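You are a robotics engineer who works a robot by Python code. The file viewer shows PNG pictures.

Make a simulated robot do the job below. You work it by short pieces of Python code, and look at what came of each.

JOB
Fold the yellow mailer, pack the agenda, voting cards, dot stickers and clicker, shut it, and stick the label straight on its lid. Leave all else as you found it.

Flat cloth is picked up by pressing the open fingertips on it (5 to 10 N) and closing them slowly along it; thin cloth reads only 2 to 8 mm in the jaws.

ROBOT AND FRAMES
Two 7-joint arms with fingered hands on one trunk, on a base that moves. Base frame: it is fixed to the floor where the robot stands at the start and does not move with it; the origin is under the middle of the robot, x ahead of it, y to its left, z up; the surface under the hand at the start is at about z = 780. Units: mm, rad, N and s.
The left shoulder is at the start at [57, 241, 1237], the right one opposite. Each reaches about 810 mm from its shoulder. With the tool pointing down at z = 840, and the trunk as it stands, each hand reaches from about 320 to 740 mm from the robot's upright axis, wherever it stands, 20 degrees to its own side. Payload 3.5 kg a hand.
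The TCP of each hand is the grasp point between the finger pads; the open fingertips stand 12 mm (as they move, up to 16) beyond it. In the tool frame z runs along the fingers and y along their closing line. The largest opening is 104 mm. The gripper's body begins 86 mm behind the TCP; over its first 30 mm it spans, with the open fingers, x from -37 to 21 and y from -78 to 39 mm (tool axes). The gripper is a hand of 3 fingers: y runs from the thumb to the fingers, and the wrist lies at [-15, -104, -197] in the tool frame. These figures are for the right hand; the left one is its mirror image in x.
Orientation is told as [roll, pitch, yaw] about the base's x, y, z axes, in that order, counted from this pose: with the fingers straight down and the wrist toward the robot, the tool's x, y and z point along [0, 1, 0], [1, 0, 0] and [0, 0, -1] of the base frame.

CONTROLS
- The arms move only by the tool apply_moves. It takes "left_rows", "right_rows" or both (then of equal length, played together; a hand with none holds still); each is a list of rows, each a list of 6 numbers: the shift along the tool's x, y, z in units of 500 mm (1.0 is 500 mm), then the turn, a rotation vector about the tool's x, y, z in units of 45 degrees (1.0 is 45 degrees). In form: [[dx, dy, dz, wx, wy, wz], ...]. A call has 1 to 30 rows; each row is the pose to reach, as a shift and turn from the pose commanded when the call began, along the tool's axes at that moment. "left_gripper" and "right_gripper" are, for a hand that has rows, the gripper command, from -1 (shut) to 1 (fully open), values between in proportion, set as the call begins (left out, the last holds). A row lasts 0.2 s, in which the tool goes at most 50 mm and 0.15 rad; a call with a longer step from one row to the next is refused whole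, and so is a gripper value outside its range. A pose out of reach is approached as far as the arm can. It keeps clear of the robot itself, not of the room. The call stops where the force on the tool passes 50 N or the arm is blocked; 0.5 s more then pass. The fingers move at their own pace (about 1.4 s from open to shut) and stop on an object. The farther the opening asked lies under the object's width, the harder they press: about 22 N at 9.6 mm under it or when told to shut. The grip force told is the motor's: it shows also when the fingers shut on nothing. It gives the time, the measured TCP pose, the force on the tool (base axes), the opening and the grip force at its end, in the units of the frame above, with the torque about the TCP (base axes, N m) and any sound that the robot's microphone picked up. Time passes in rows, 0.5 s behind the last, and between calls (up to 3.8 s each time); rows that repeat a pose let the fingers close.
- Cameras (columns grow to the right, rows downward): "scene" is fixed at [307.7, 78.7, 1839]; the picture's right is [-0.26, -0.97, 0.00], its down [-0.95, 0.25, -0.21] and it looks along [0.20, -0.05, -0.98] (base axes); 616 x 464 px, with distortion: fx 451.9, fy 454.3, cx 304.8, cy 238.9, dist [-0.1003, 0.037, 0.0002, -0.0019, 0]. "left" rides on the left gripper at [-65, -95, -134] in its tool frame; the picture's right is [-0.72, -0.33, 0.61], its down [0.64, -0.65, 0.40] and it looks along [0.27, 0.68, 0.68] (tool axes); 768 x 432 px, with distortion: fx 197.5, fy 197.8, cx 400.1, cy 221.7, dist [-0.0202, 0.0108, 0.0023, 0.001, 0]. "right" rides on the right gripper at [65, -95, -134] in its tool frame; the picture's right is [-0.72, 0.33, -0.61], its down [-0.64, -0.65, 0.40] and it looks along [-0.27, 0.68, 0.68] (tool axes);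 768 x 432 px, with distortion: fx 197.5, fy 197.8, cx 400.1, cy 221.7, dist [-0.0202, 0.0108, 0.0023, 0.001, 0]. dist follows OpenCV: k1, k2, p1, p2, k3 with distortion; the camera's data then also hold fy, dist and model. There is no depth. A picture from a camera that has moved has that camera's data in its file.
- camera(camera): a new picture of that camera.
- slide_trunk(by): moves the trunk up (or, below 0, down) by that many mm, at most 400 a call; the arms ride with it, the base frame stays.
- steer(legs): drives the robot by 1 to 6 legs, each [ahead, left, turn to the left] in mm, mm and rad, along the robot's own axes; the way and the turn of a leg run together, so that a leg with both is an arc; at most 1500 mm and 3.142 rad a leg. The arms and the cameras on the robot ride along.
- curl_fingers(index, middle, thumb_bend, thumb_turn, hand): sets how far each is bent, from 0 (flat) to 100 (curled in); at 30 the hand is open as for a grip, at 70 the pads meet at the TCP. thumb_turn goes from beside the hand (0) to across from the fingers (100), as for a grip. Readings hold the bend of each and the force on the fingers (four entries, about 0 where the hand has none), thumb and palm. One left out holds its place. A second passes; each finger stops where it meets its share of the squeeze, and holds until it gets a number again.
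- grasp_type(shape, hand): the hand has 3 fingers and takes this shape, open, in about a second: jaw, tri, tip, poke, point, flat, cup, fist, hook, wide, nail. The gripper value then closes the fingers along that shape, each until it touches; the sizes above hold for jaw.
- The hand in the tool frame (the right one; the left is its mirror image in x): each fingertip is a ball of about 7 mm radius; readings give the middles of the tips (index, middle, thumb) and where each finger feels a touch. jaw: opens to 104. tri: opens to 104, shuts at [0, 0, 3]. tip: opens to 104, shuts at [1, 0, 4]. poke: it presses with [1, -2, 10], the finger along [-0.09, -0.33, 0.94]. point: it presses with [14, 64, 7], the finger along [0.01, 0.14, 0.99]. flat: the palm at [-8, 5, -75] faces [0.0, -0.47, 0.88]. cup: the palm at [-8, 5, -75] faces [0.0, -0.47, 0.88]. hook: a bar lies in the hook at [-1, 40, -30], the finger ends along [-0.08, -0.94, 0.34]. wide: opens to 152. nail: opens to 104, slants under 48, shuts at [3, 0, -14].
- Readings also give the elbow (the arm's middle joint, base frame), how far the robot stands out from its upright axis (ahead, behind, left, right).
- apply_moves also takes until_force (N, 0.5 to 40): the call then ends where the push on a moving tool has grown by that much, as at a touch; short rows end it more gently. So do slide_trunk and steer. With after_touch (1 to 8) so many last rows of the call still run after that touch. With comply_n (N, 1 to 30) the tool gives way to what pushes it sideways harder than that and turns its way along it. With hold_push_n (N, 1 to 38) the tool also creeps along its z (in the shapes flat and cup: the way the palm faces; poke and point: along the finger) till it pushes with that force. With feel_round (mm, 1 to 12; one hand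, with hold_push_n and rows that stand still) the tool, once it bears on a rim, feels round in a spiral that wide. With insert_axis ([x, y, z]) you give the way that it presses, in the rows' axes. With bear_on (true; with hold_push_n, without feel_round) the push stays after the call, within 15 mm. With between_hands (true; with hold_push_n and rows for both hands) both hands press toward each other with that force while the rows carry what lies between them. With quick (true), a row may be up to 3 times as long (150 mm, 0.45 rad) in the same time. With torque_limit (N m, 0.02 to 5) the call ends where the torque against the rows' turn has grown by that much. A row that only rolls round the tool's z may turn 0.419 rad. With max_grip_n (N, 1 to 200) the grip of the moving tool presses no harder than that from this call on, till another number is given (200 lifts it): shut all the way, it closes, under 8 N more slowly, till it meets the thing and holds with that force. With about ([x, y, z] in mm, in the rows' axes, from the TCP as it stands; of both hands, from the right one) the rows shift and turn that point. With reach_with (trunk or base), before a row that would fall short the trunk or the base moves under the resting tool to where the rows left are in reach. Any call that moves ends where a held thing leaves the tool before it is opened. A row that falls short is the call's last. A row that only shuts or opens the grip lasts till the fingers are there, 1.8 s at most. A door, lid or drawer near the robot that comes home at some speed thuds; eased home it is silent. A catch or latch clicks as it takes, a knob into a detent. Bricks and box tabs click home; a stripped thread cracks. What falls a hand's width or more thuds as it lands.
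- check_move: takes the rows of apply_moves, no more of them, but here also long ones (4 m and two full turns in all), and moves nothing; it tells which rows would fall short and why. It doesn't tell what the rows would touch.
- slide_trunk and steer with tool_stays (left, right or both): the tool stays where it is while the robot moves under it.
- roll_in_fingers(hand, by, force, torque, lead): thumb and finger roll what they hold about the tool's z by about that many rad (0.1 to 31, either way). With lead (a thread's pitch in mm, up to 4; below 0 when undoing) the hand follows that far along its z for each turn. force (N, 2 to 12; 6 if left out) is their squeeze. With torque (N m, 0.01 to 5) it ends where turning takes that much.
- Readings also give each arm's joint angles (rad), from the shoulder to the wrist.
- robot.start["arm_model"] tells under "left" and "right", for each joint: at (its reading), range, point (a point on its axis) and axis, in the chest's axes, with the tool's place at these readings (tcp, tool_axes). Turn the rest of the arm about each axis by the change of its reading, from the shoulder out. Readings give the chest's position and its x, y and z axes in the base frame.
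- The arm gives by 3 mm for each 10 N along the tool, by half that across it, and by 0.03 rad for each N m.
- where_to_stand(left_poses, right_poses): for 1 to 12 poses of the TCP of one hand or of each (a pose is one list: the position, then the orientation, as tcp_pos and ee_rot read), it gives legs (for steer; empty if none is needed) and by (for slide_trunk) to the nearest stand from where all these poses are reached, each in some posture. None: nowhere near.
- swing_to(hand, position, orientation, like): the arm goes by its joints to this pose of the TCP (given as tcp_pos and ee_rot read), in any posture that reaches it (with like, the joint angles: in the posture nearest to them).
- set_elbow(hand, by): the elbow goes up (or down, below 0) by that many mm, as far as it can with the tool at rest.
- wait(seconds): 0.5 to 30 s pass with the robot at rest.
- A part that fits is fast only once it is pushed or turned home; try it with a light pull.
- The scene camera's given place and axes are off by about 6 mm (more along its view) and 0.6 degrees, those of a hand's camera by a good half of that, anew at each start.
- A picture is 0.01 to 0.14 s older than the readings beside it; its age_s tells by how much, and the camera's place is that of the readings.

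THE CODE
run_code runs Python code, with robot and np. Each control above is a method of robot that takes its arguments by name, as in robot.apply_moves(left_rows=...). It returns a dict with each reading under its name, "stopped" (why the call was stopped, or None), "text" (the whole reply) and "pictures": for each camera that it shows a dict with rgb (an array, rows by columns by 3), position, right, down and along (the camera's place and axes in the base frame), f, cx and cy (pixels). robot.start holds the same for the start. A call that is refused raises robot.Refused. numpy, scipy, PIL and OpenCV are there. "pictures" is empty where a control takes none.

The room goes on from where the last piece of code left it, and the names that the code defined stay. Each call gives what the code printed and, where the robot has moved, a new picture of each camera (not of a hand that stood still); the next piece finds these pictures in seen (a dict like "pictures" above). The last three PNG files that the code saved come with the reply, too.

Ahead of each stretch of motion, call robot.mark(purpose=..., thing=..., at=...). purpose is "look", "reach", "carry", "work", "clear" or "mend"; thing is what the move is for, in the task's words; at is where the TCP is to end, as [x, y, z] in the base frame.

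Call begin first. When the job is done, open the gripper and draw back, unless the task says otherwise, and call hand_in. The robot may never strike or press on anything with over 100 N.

Request:
begin()

```text
The code runs in /workdir/runs/start0.
t: 0.0
left_tcp_pos: [352.1, 306.0, 911.1]
left_ee_rot: [-0.001, 0.001, -0.001]
left_contact_force: [-0.4, -1.0, 0.2]
left_ft_torque: [-0.01, 0.01, 0.0]
left_opening: 103.5
left_grasp_force: 0.0
left_shape: jaw
left_bend: [30.0, 30.0, 30.0, 97.0]
left_finger forces: [0.0, 0.0, 0.1, 0.0, 0.0, 0.0]
left_fingertips: [[-5.6, 58.5, 2.9], [11.4, 58.5, 3.8], [0.0, -59.4, 1.4]]
left_joint angles: [-0.206, 0.614, 0.126, 2.477, 0.45, -1.468, 0.403]
left_elbow: [8.6, 417.8, 994.9]
right_tcp_pos: [527.0, 49.5, 1001.5]
right_ee_rot: [0.001, 0.0, 0.0]
right_contact_force: [0.1, -0.2, 1.0]
right_ft_torque: [0.02, 0.02, -0.02]
right_opening: 103.8
right_grasp_force: 0.0
right_shape: jaw
right_bend: [30.0, 30.0, 30.0, 97.0]
right_finger forces: [0.0, 0.0, 0.0, 0.0, 0.0, 0.0]
right_fingertips: [[6.0, 57.4, 3.0], [-11.2, 59.0, 4.2], [0.4, -59.0, 2.4]]
right_joint angles: [1.524, 0.082, -1.513, 1.522, 0.78, -1.518, 1.438]
right_elbow: [361.1, -236.6, 1194.0]
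trunk travel left (down, up): [-333.0, 421.0]
robot x, y, heading: [1.0, -0.8, 0.003]
stands out: [604.0, 240.0, 490.0, 303.0]
chest position: [37.2, 0.1, 1238.5]
chest axes: [[0.9947, 0.0, -0.1024], [0.0, 1.0, 0.0], [0.1024, 0.0, 0.9947]]
at 0 s; pictures: scene, right, left
```

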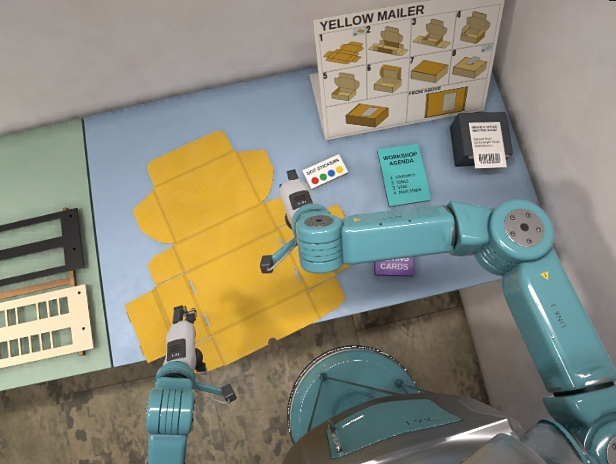

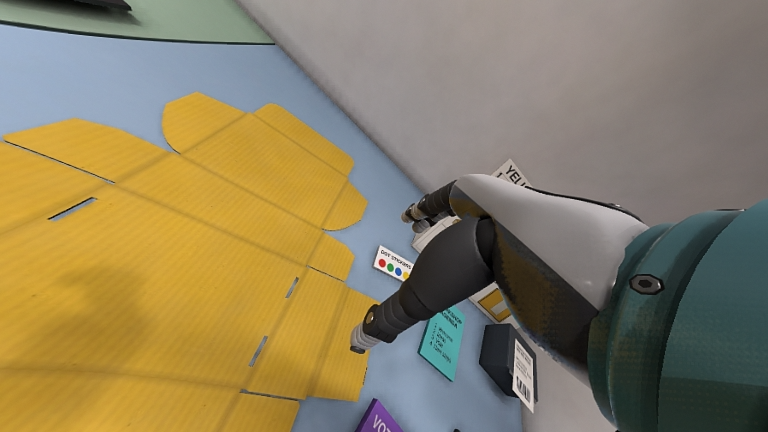

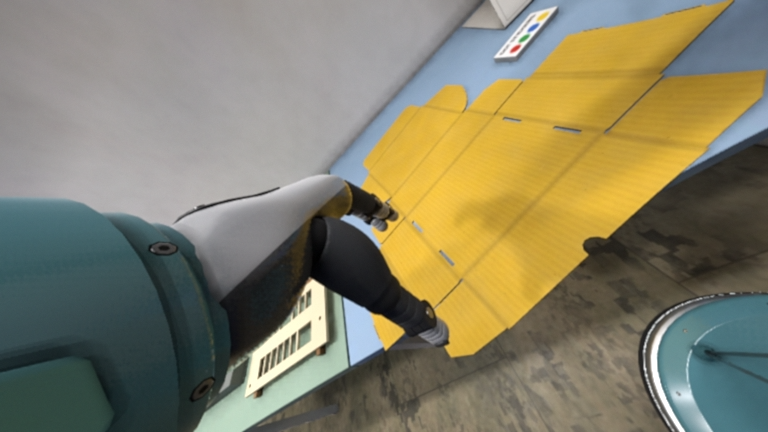

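```python
import cv2, json
from PIL import Image
print(robot.start.keys())
P=robot.start['pictures']
for k,v in P.items():
    print(k,{a:(b if a!='rgb' else b.shape) for a,b in v.items()})
im=P['scene']['rgb']
def crop(im,x0,y0,x1,y1,s,name):
    c=im[y0:y1,x0:x1]
    c=cv2.resize(c,None,fx=s,fy=s,interpolation=cv2.INTER_CUBIC)
    Image.fromarray(c).save(name)
crop(im,305,0,515,145,6,'a.png')
crop(im,110,115,370,385,4,'b.png')
print(robot.start['arm_model'])
print(robot.start['text'])
```

```text
dict_keys(['stopped', 'text', 't', 'left_tcp_pos', 'left_ee_rot', 'left_contact_force', 'left_ft_torque', 'left_opening', 'left_grasp_force', 'left_shape', 'left_bend', 'left_finger forces', 'left_fingertips', 'left_joint angles', 'left_elbow', 'right_tcp_pos', 'right_ee_rot', 'right_contact_force', 'right_ft_torque', 'right_opening', 'right_grasp_force', 'right_shape', 'right_bend', 'right_finger forces', 'right_fingertips', 'right_joint angles', 'right_elbow', 'trunk travel left (down, up)', 'robot x, y, heading', 'stands out', 'chest position', 'chest axes', 'pictures', 'arm_model'])
scene {'position': array([ 307.7,   78.7, 1839. ]), 'right': array([-0.2553, -0.9669,  0.    ]), 'down': array([-0.9455,  0.2497, -0.2091]), 'along': array([ 0.2022, -0.0534, -0.9779]), 'f': 451.9, 'cx': 304.8, 'cy': 238.9, 'fy': 454.3, 'dist': array([-0.1003,  0.037 ,  0.0002, -0.0019,  0.    ]), 'model': 'radial', 'age_s': 0.076, 'rgb': (464, 616, 3)}
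right {'position': array([ 432. ,  115.8, 1136.8]), 'right': array([ 0.3257, -0.7196,  0.6133]), 'down': array([-0.6538, -0.64  , -0.4037]), 'along': array([ 0.6829, -0.2695, -0.6789]), 'f': 197.5, 'cx': 400.1, 'cy': 221.7, 'fy': 197.8, 'dist': array([-0.0202,  0.0108,  0.0023,  0.001 ,  0.    ]), 'model': 'radial', 'age_s': 0.035, 'rgb': (432, 768, 3)}
left {'position': array([ 258.5,  240.5, 1042.8]), 'right': array([-0.3249, -0.72  , -0.6132]), 'down': array([-0.6528,  0.6399, -0.4056]), 'along': array([ 0.6844,  0.2685, -0.6779]), 'f': 197.5, 'cx': 400.1, 'cy': 221.7, 'fy': 197.8, 'dist': array([-0.0202,  0.0108,  0.0023,  0.001 ,  0.    ]), 'model': 'radial', 'age_s': 0.03, 'rgb': (432, 768, 3)}
{'left': {'at': [-0.20647, 0.61436, 0.12531, 2.47697, 0.4496, -1.46835, 0.40352], 'range': [[-1.15192, 2.96706], [-0.40143, 2.56563], [-2.56563, 2.56563], [0.03491, 2.51327], [-2.86234, 2.86234], [-2.00713, 2.00713], [-3.00197, 3.00197]], 'point': [[20.0, 173.5, 0.0], [20.0, 240.5, 0.0], [4.8, 292.7, -72.4], [-2.2, 417.3, -245.0], [83.0, 395.0, -213.4], [223.1, 321.0, -109.8], [260.5, 321.0, -150.1]], 'axis': [[0.0, -1.0, 0.0], [0.9787, 0.0, -0.2051], [0.1676, -0.5764, 0.7998], [0.0051, -0.8108, -0.5854], [-0.7399, 0.3907, -0.5476], [-0.2878, -0.9196, -0.2673], [-0.6805, 0.0, 0.7327]], 'slides': [False, False, False, False, False, False, False], 'tcp': [347.2, 305.9, -295.3], 'tool_axes': [[0.0, 1.0, 0.0], [0.9947, 0.0, 0.1025], [0.1025, 0.0, -0.9947]]}, 'right': {'at': [1.52385, 0.08221, -1.51303, 1.52193, 0.78034, -1.51844, 1.43763], 'range': [[-1.15192, 2.96706], [-0.40143, 2.56563], [-2.56563, 2.56563], [0.03491, 2.51327], [-2.86234, 2.86234], [-2.00713, 2.00713], [-3.00197, 3.00197]], 'point': [[20.0, -173.5, 0.0], [20.0, -240.5, 0.0], [110.1, -248.0, -4.2], [322.7, -236.7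, -12.5], [363.0, -152.3, -9.4], [388.2, 35.1, 0.4], [425.6, 35.0, -40.0]], 'axis': [[0.0, -1.0, 0.0], [-0.0469, 0.0, -0.9989], [0.9955, -0.0822, -0.0467], [0.0421, -0.0575, 0.9975], [0.1332, 0.9897, 0.0515], [0.7265, -0.1329, 0.6742], [0.6801, -0.0006, -0.7331]], 'slides': [False, False, False, False, False, False, False], 'tcp': [512.3, 50.0, -185.2], 'tool_axes': [[0.0004, 1.0, -0.0004], [0.9948, -0.0004, 0.102], [0.102, -0.0004, -0.9948]]}}
t: 0.0
left_tcp_pos: [352.1, 306.0, 911.1]
left_ee_rot: [-0.001, 0.001, -0.001]
left_contact_force: [-0.4, -1.0, 0.2]
left_ft_torque: [-0.01, 0.01, 0.0]
left_opening: 103.5
left_grasp_force: 0.0
left_shape: jaw
left_bend: [30.0, 30.0, 30.0, 97.0]
left_finger forces: [0.0, 0.0, 0.1, 0.0, 0.0, 0.0]
left_fingertips: [[-5.6, 58.5, 2.9], [11.4, 58.5, 3.8], [0.0, -59.4, 1.4]]
left_joint angles: [-0.206, 0.614, 0.126, 2.477, 0.45, -1.468, 0.403]
left_elbow: [8.6, 417.8, 994.9]
right_tcp_pos: [527.0, 49.5, 1001.5]
right_ee_rot: [0.001, 0.0, 0.0]
right_contact_force: [0.1, -0.2, 1.0]
right_ft_torque: [0.02, 0.02, -0.02]
right_opening: 103.8
right_grasp_force: 0.0
right_shape: jaw
right_bend: [30.0, 30.0, 30.0, 97.0]
right_finger forces: [0.0, 0.0, 0.0, 0.0, 0.0, 0.0]
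right_fingertips: [[6.0, 57.4, 3.0], [-11.2, 59.0, 4.2], [0.4, -59.0, 2.4]]
right_joint angles: [1.524, 0.082, -1.513, 1.522, 0.78, -1.518, 1.438]
right_elbow: [361.1, -236.6, 1194.0]
trunk travel left (down, up): [-333.0, 421.0]
robot x, y, heading: [1.0, -0.8, 0.003]
stands out: [604.0, 240.0, 490.0, 303.0]
chest position: [37.2, 0.1, 1238.5]
chest axes: [[0.9947, 0.0, -0.1024], [0.0, 1.0, 0.0], [0.1024, 0.0, 0.9947]]
at 0 s; pictures: a.png, b.png
```

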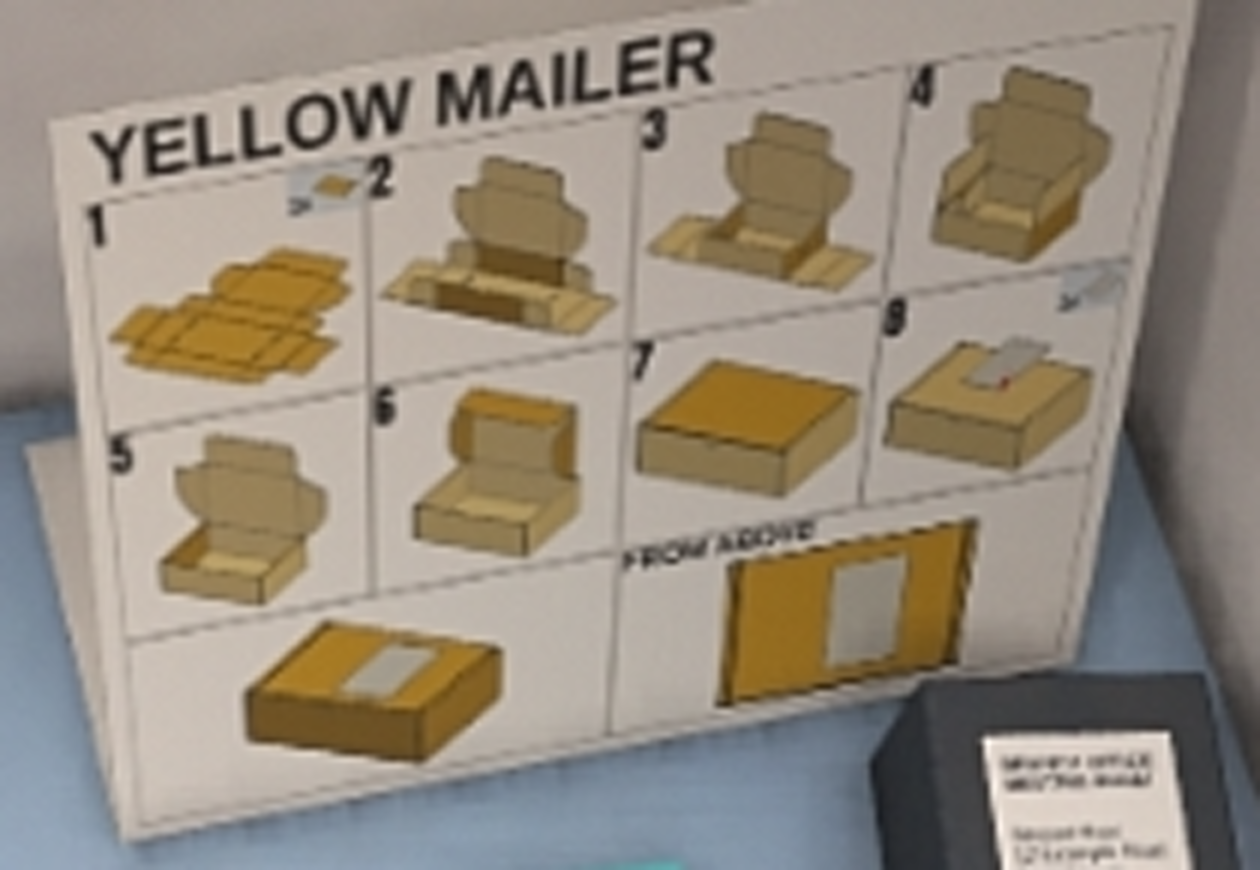

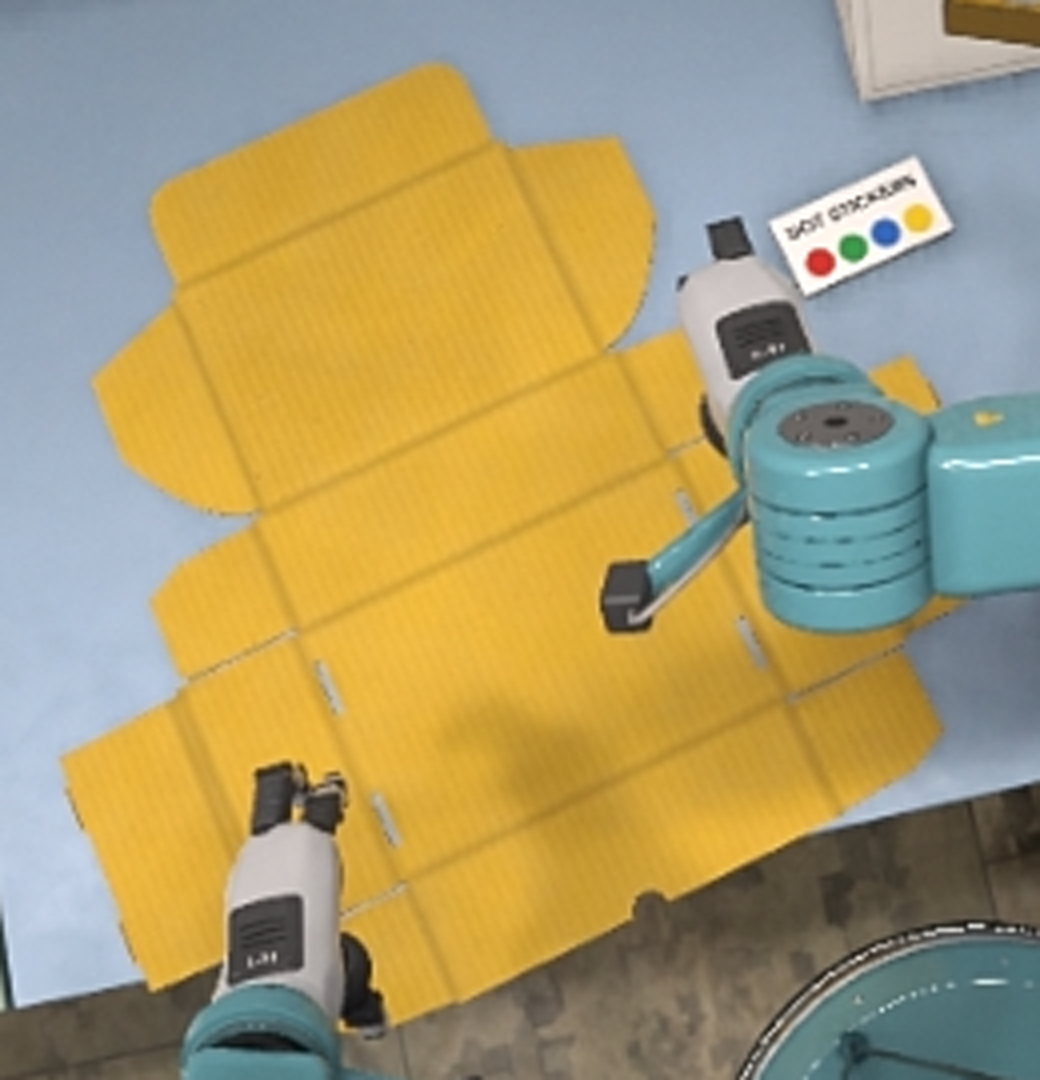

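```python
from scipy.spatial.transform import Rotation as Rot
def camK(c):
    return np.array([[c['f'],0,c['cx']],[0,c.get('fy',c['f']),c['cy']],[0,0,1.]]), np.array(c.get('dist',np.zeros(5)),float)
def camR(c):
    R=np.array([c['right'],c['down'],c['along']],float)
    u,s,vt=np.linalg.svd(R); return u@vt
def proj(c,pts):
    pts=np.asarray(pts,float).reshape(-1,3)
    K,d=camK(c); R=camR(c)
    q=(pts-np.array(c['position']))@R.T
    z=np.where(q[:,2]>1e-3,q[:,2],np.nan)
    x=q[:,0]/z;y=q[:,1]/z
    r2=x*x+y*y
    rad=1+d[0]*r2+d[1]*r2*r2+d[4]*r2**3
    xd=x*rad+2*d[2]*x*y+d[3]*(r2+2*x*x); yd=y*rad+d[2]*(r2+2*y*y)+2*d[3]*x*y
    return np.stack([K[0,0]*xd+K[0,2],K[1,1]*yd+K[1,2]],1)
def ray(c,uv):
    K,d=camK(c); R=camR(c)
    p=cv2.undistortPointsIter(np.array(uv,float).reshape(-1,1,2),K,d,None,None,(cv2.TERM_CRITERIA_COUNT|cv2.TERM_CRITERIA_EPS,100,1e-9)).reshape(-1,2)
    v=np.c_[p,np.ones(len(p))]@R
    return v/np.linalg.norm(v,axis=1,keepdims=True)
def onz(c,uv,z=780):
    v=ray(c,uv); o=np.array(c['position'])
    return o+v*((z-o[2])/v[:,2])[:,None]
def tri(cs,uvs):
    A=np.zeros((3,3));b=np.zeros(3)
    for c,uv in zip(cs,uvs):
        v=ray(c,[uv])[0];M=np.eye(3)-np.outer(v,v);A+=M;b+=M@np.array(c['position'])
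    p=np.linalg.solve(A,b)
    return p,[float(np.linalg.norm(np.cross(ray(c,[uv])[0],p-c['position']))) for c,uv in zip(cs,uvs)]
def topdown(c,xr,yr,z=780,s=2,name=None,grid=50,img=None):
    xs=np.arange(xr[1],xr[0],-1/s); ys=np.arange(yr[1],yr[0],-1/s)
    X,Y=np.meshgrid(xs,ys,indexing='ij')
    uv=proj(c,np.stack([X.ravel(),Y.ravel(),np.full(X.size,z)],1)).reshape(X.shape+(2,))
    uv=np.nan_to_num(uv,nan=-10).astype(np.float32)
    o=cv2.remap(c['rgb'] if img is None else img,uv[...,0],uv[...,1],cv2.INTER_CUBIC)
    o=np.ascontiguousarray(np.clip(o,0,255).astype(np.uint8))
    if grid:
        g=o.copy()
        for x in range(int(np.ceil(xr[0]/grid)*grid),xr[1],grid):
            r=int(round((xr[1]-x)*s)); cv2.line(g,(0,r),(o.shape[1],r),(255,0,0),1); cv2.putText(o,str(x),(2,r-2),0,0.45,(255,0,0),1);cv2.putText(g,str(x),(2,r-2),0,0.45,(255,0,0),1)
        for y in range(int(np.ceil(yr[0]/grid)*grid),yr[1],grid):
            r=int(round((yr[1]-y)*s)); cv2.line(g,(r,0),(r,o.shape[0]),(255,0,0),1); cv2.putText(o,str(y),(r+2,12),0,0.45,(255,0,0),1);cv2.putText(g,str(y),(r+2,12),0,0.45,(255,0,0),1)
        o=cv2.addWeighted(o,0.7,g,0.3,0)
    if name: Image.fromarray(o).save(name)
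    return o
def snap(name,n=1):
    ims=[];
    for i in range(n):
        r=robot.camera(camera=name); c=r['pictures'][name]; ims.append(c['rgb'].astype(float))
    c=dict(c); c['rgb']=np.clip(np.mean(ims,0),0,255).round().astype(np.uint8); return c
S0=snap('scene',6); R0=snap('right',4); L0=snap('left',4)
topdown(S0,(200,900),(-650,500),s=1.4,name='a.png')
topdown(R0,(200,900),(-350,500),s=1.6,name='b.png')
topdown(L0,(200,900),(-350,500),s=1.6,name='c.png')
print(robot.camera(camera='scene')['text'][:300])
```

```text
taken
at 0 s; pictures: a.png, b.png, c.png
```

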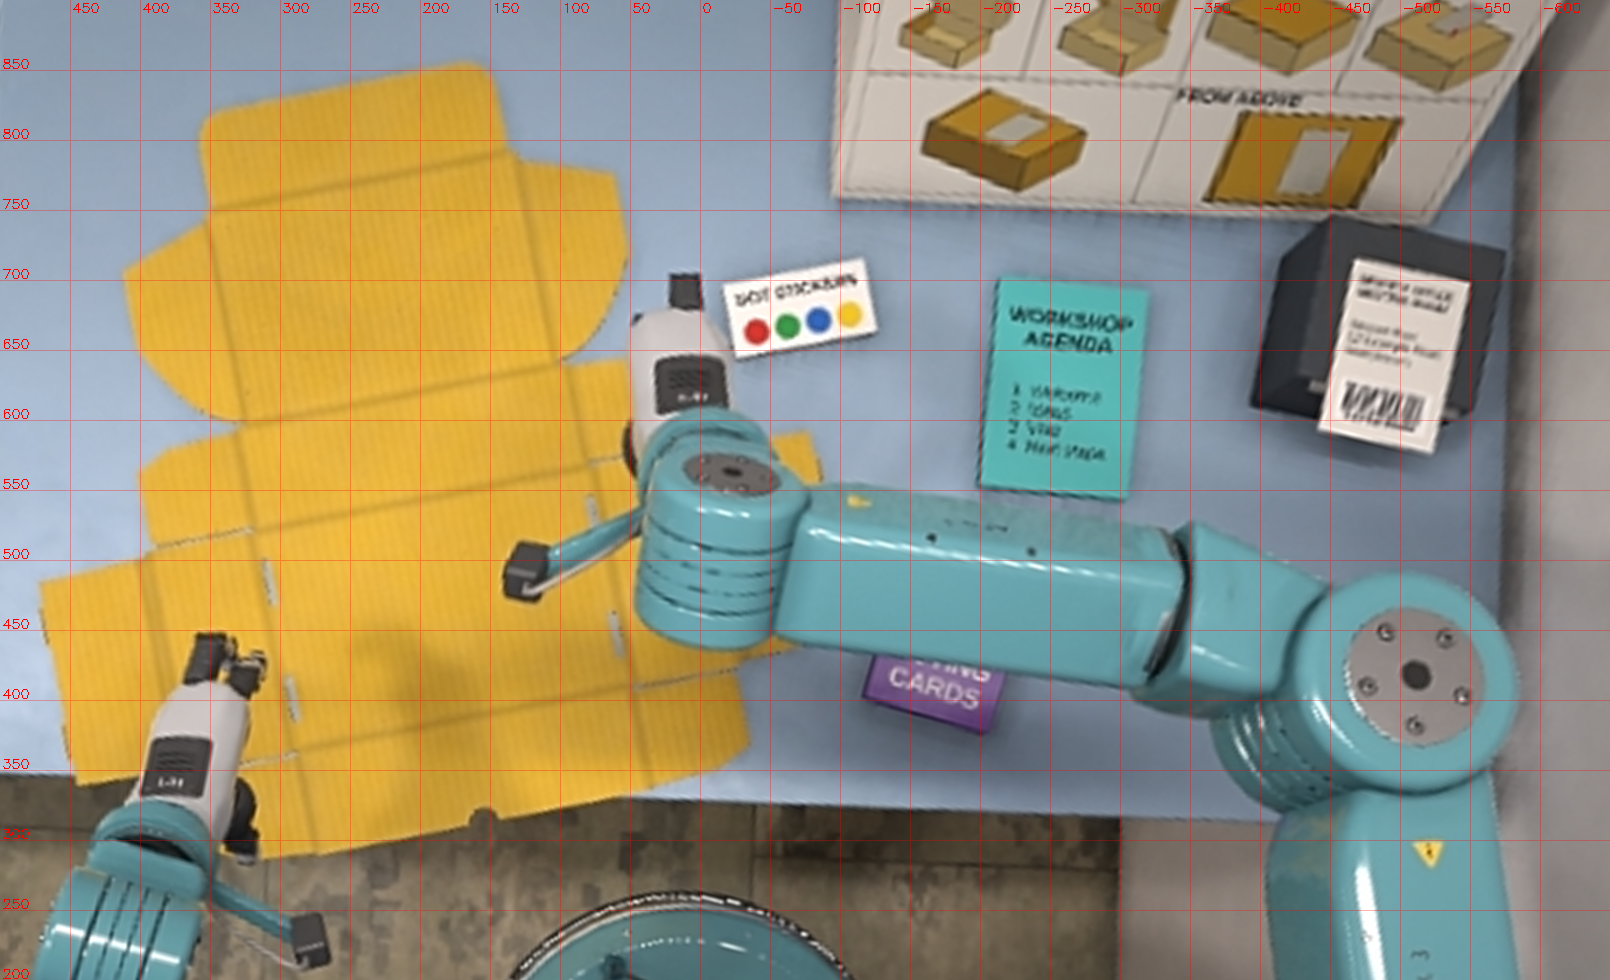

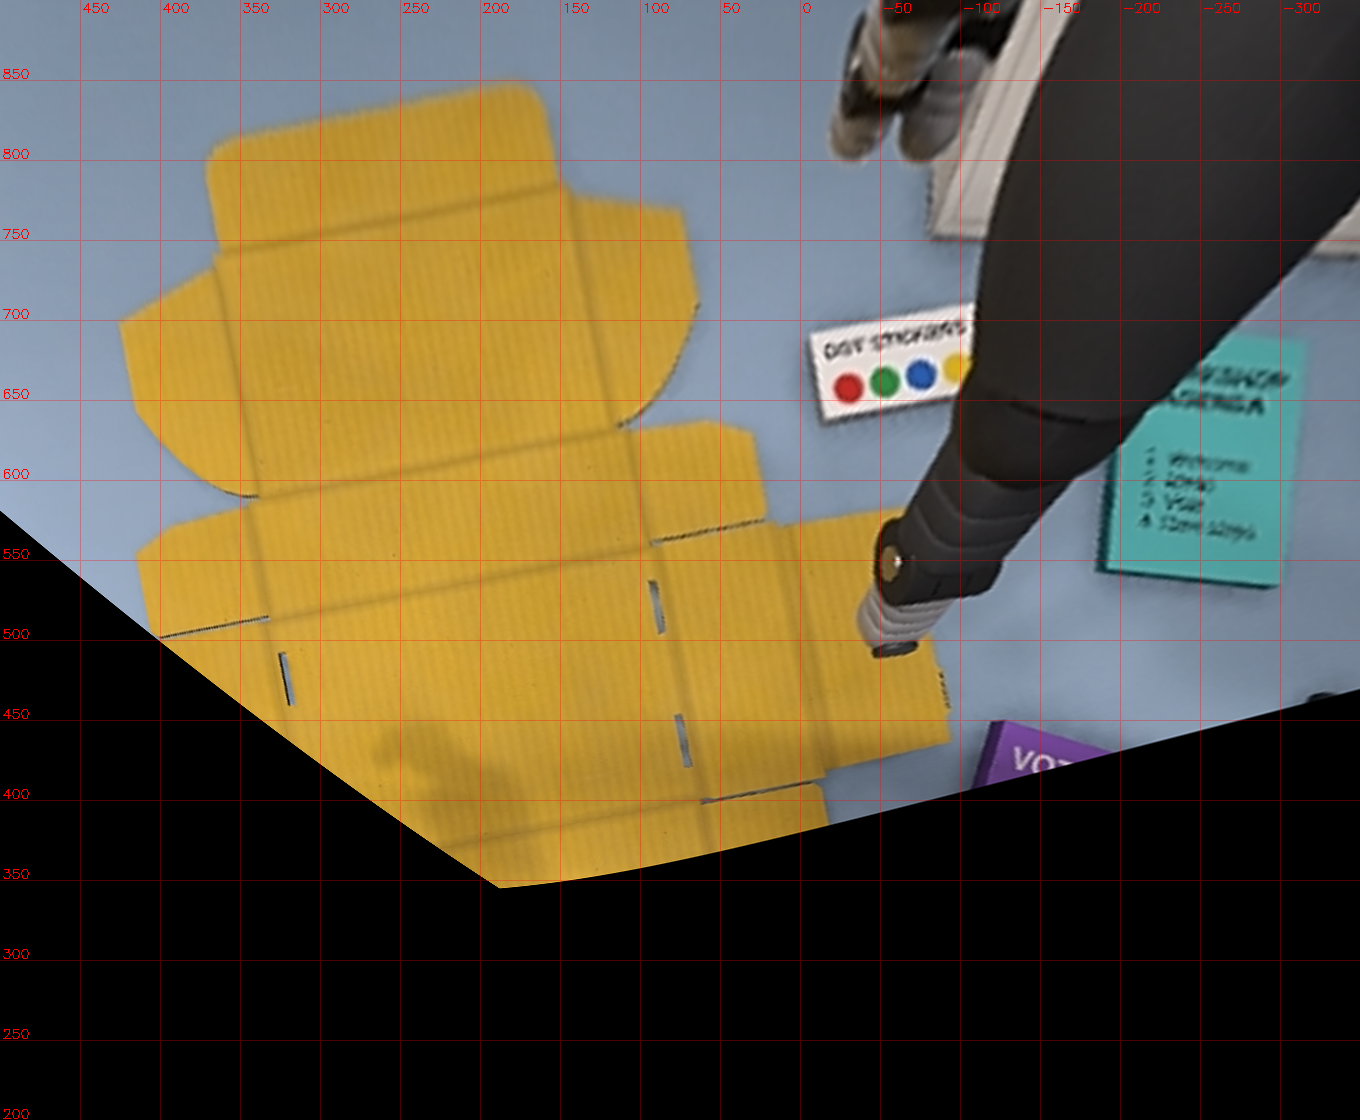

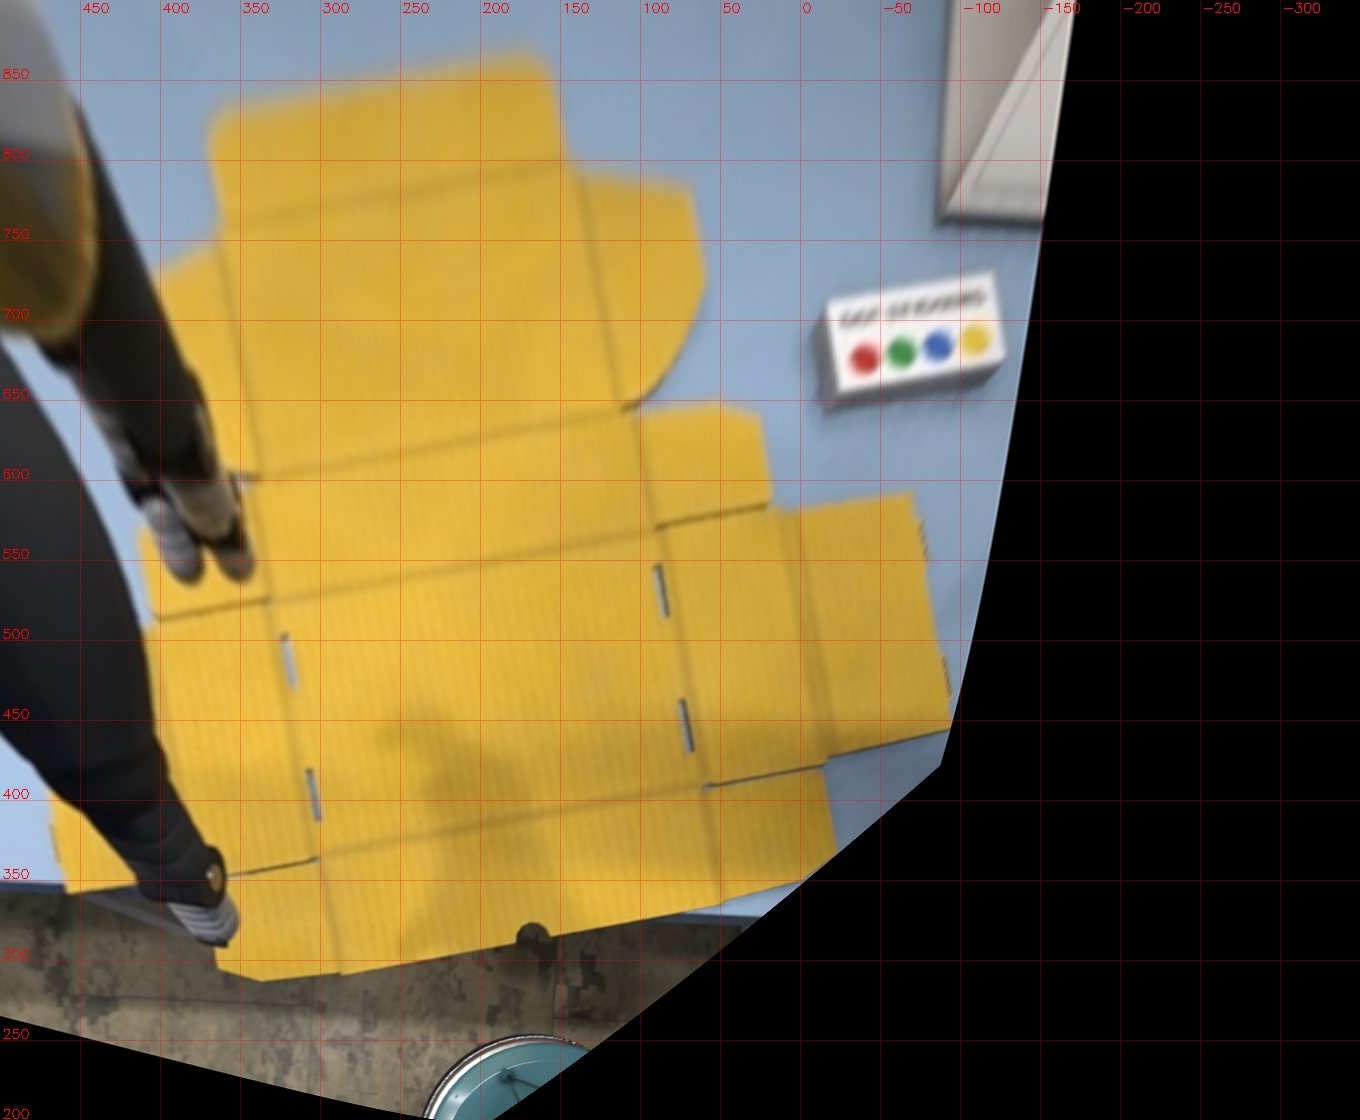

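```python
def rect(c,O,U,V,ur,vr,s=3,name=None,grid=20,stretch=False):
    # image: right = -U , up = +V
    O=np.array(O,float);U=np.array(U,float);V=np.array(V,float)
    vs=np.arange(vr[1],vr[0],-1/s); us=np.arange(ur[1],ur[0],-1/s)
    Vv,Uu=np.meshgrid(vs,us,indexing='ij')
    pts=O+Uu.reshape(-1,1)*U+Vv.reshape(-1,1)*V
    uv=proj(c,pts).reshape(Uu.shape+(2,)); uv=np.nan_to_num(uv,nan=-10).astype(np.float32)
    o=cv2.remap(c['rgb'],uv[...,0],uv[...,1],cv2.INTER_CUBIC)
    o=np.ascontiguousarray(o)
    if grid:
        g=o.copy()
        for x in range(int(np.ceil(vr[0]/grid)*grid),int(vr[1]),grid):
            r=int(round((vr[1]-x)*s)); cv2.line(g,(0,r),(o.shape[1],r),(255,0,0),1)
            for q in (o,g): cv2.putText(q,str(x),(2,r-2),0,0.4,(255,0,0),1)
        for y in range(int(np.ceil(ur[0]/grid)*grid),int(ur[1]),grid):
            r=int(round((ur[1]-y)*s)); cv2.line(g,(r,0),(r,o.shape[0]),(255,0,0),1)
            for q in (o,g): cv2.putText(q,str(y),(r+2,12),0,0.4,(255,0,0),1)
        o=cv2.addWeighted(o,0.8,g,0.2,0)
    if name: Image.fromarray(o).save(name)
    return o
a=np.radians(10.8)
U=np.array([-np.sin(a),np.cos(a),0]);V=np.array([np.cos(a),np.sin(a),0])
rect(S0,[466,187,781],U,V,(-300,300),(-170,390),2.5,'a.png')
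rect(R0,[457,197,781],U,V,(-300,300),(-170,390),2.5,'b.png')
rect(L0,[467,195,781],U,V,(-300,300),(-170,390),2.5,'c.png')
```

```text
at 0 s; pictures: a.png, b.png, c.png
```

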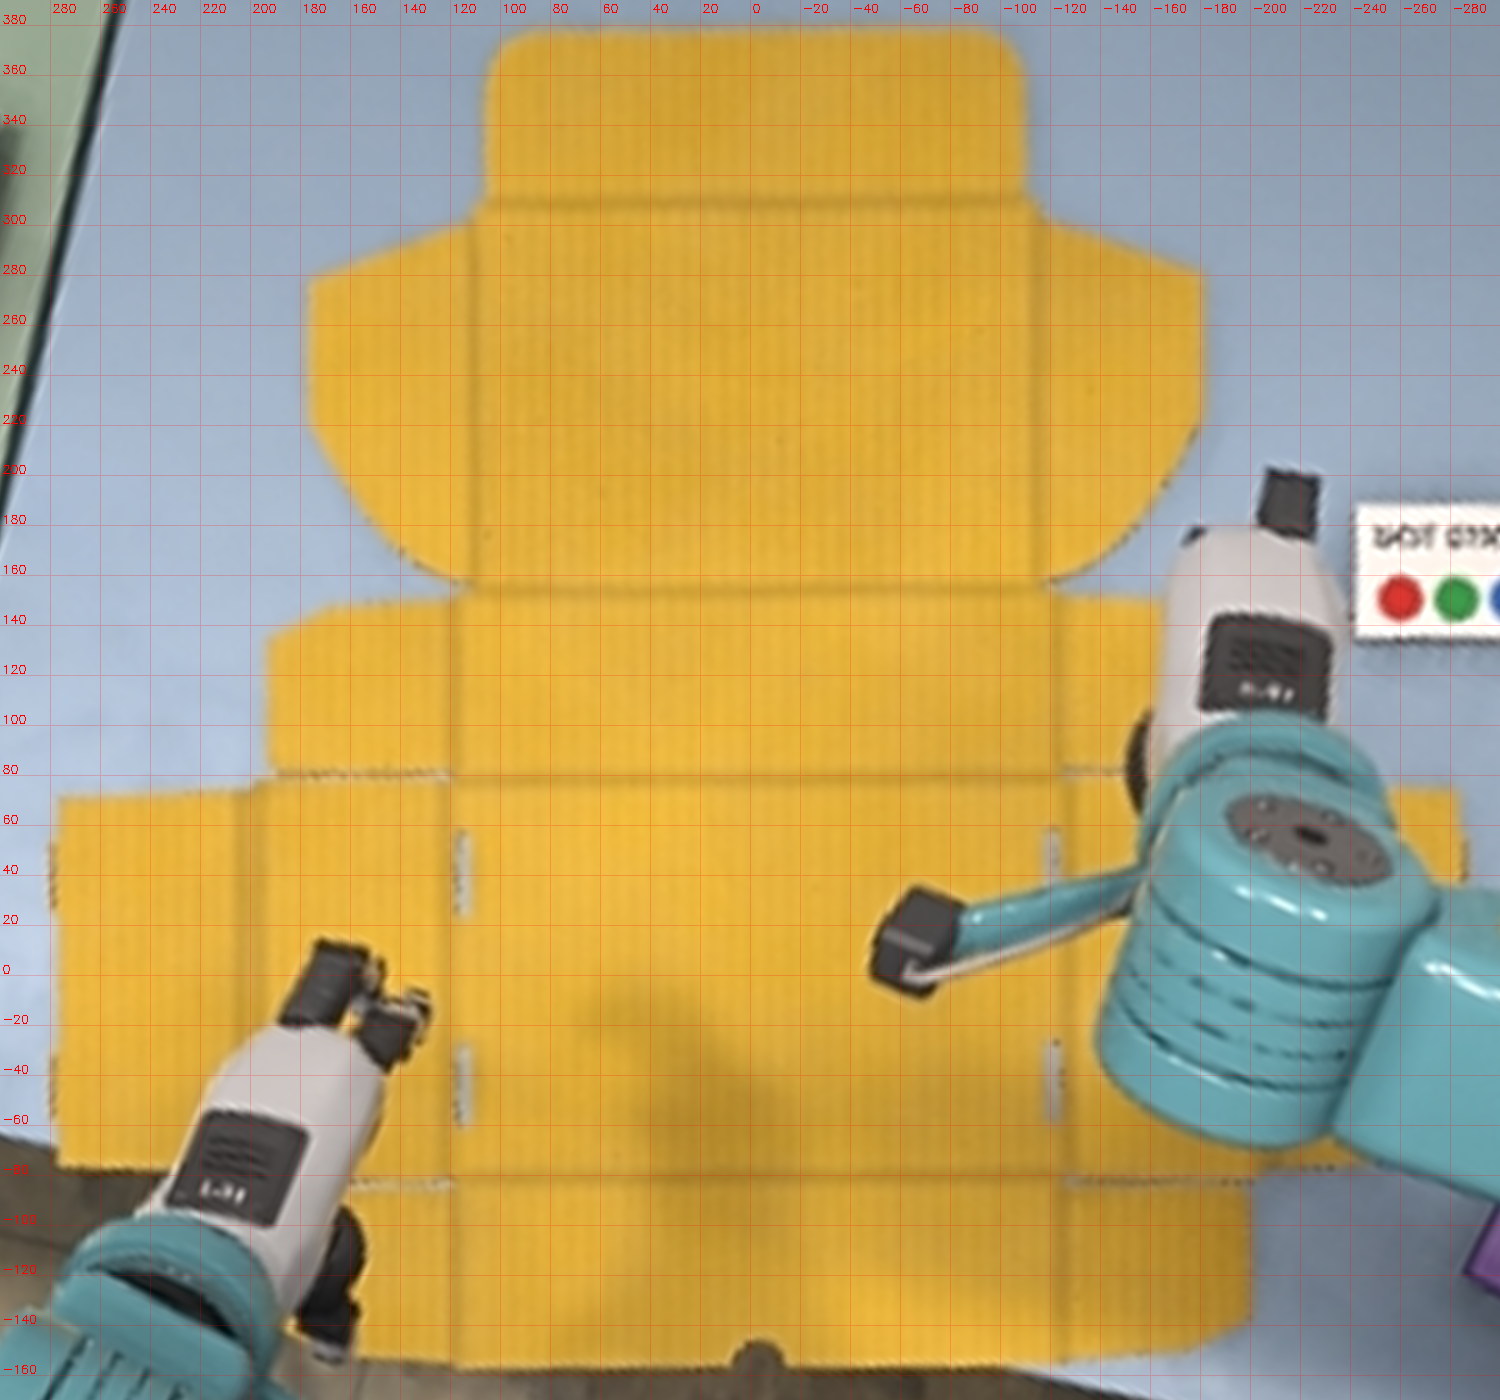

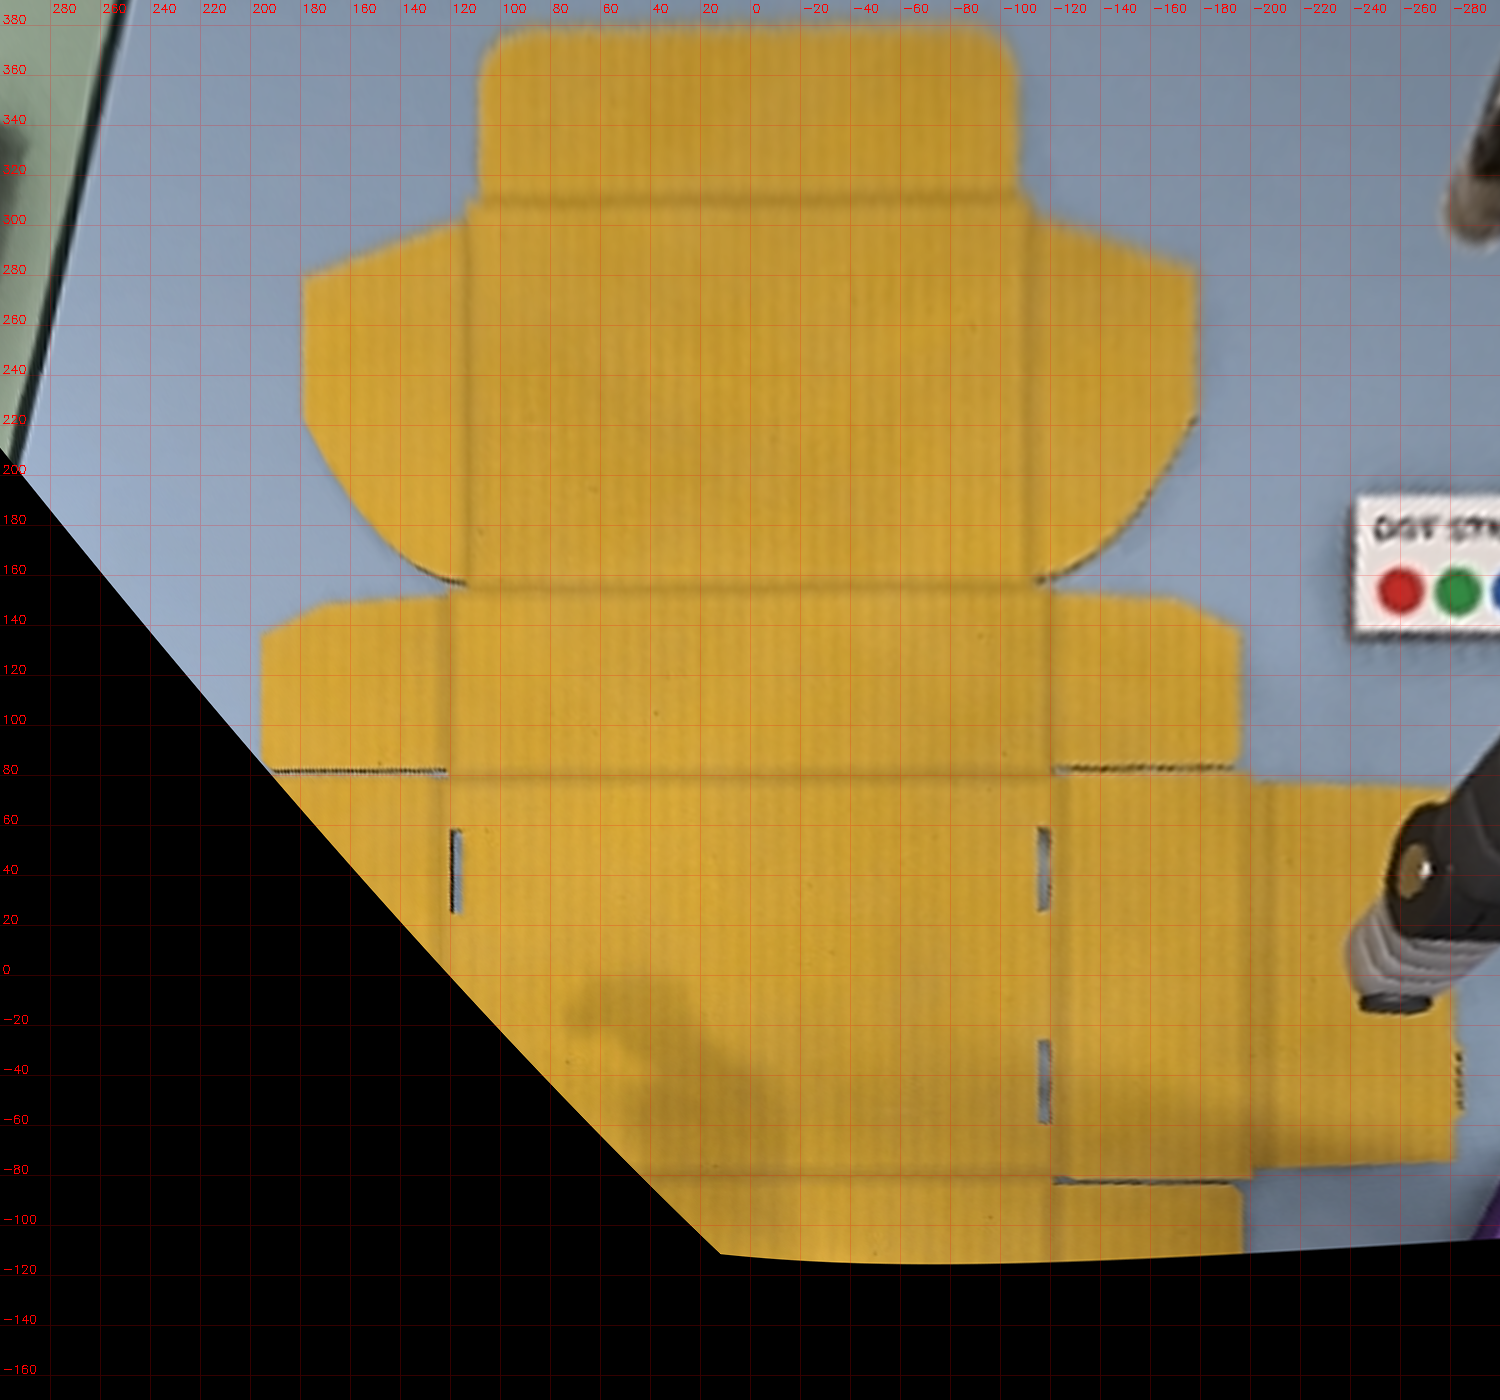

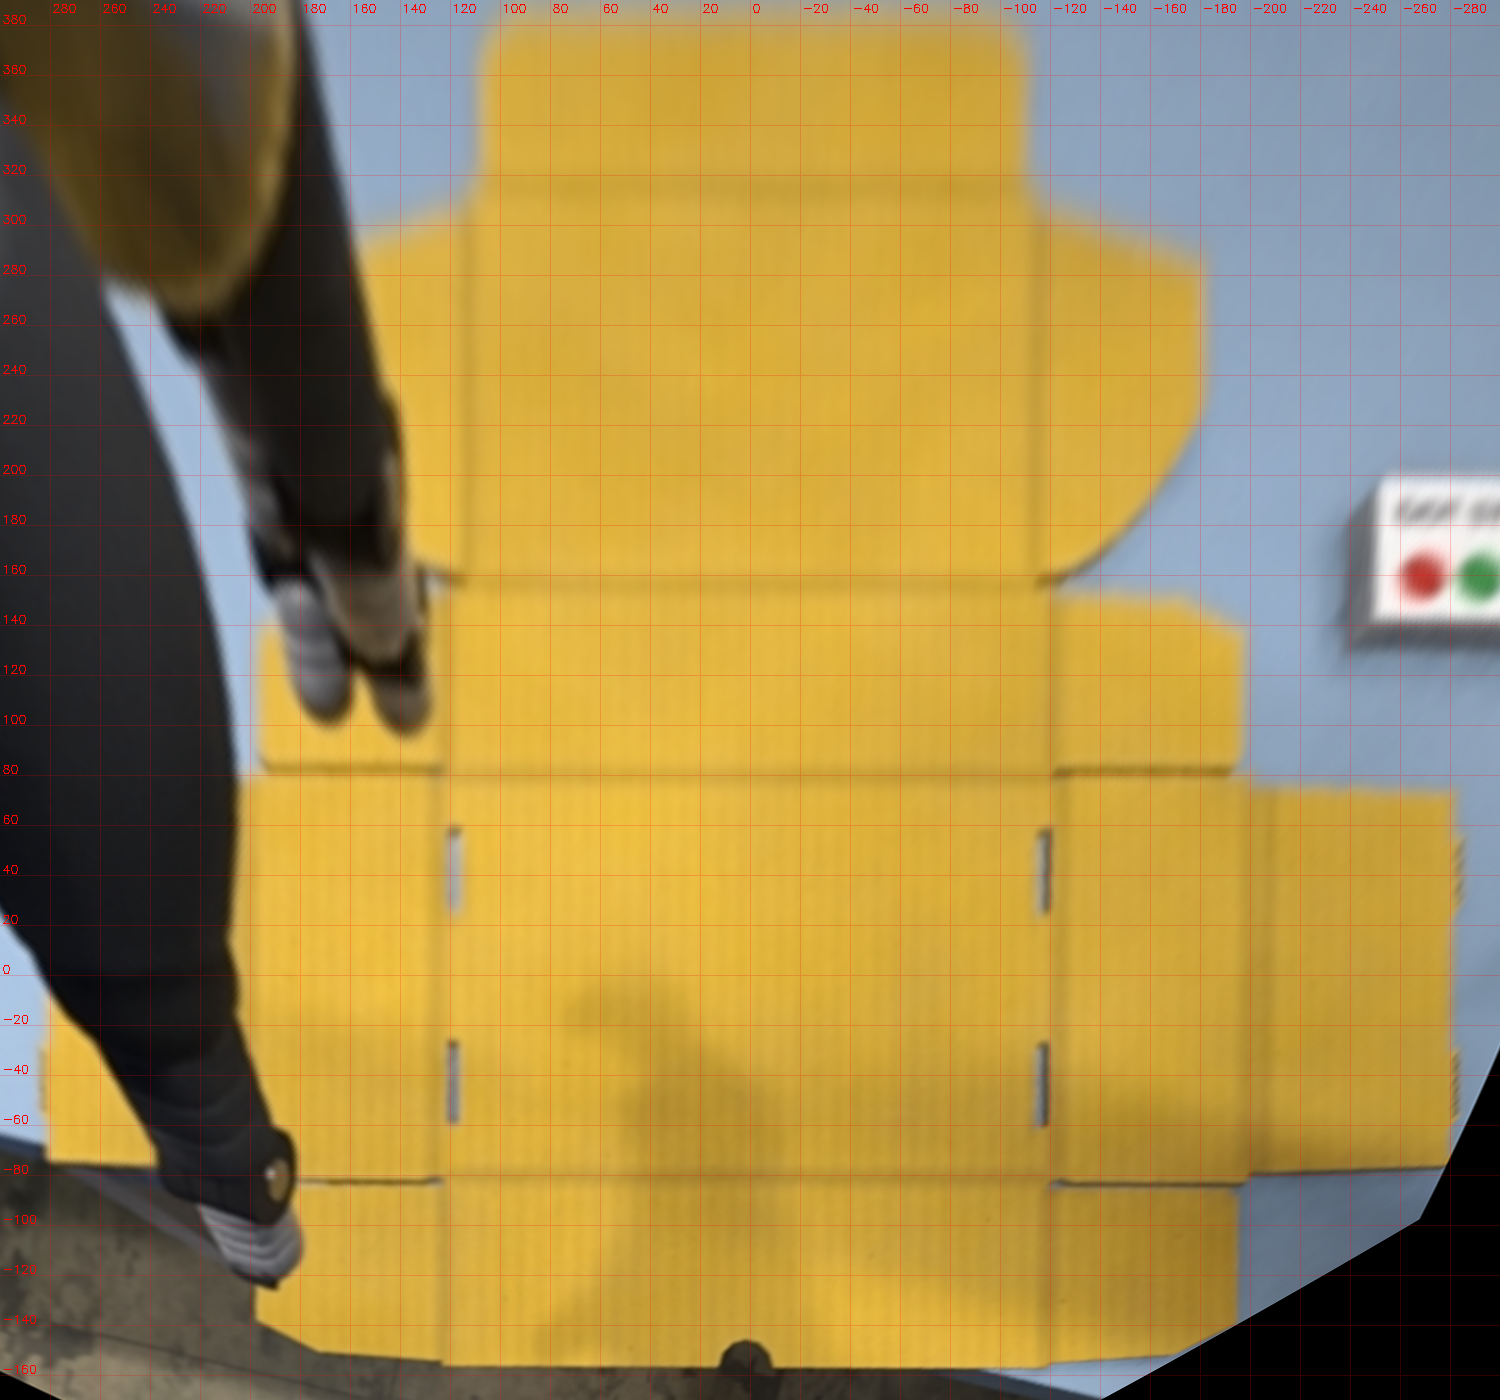

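```python
crop(R0['rgb'],320,160,520,380,5,'a.png')
crop(L0['rgb'],300,160,500,370,5,'b.png')
S0=snap('scene',16)
crop(S0['rgb'],315,15,495,110,9,'c.png')
```

```text
at 0 s; pictures: a.png, b.png, c.png
```

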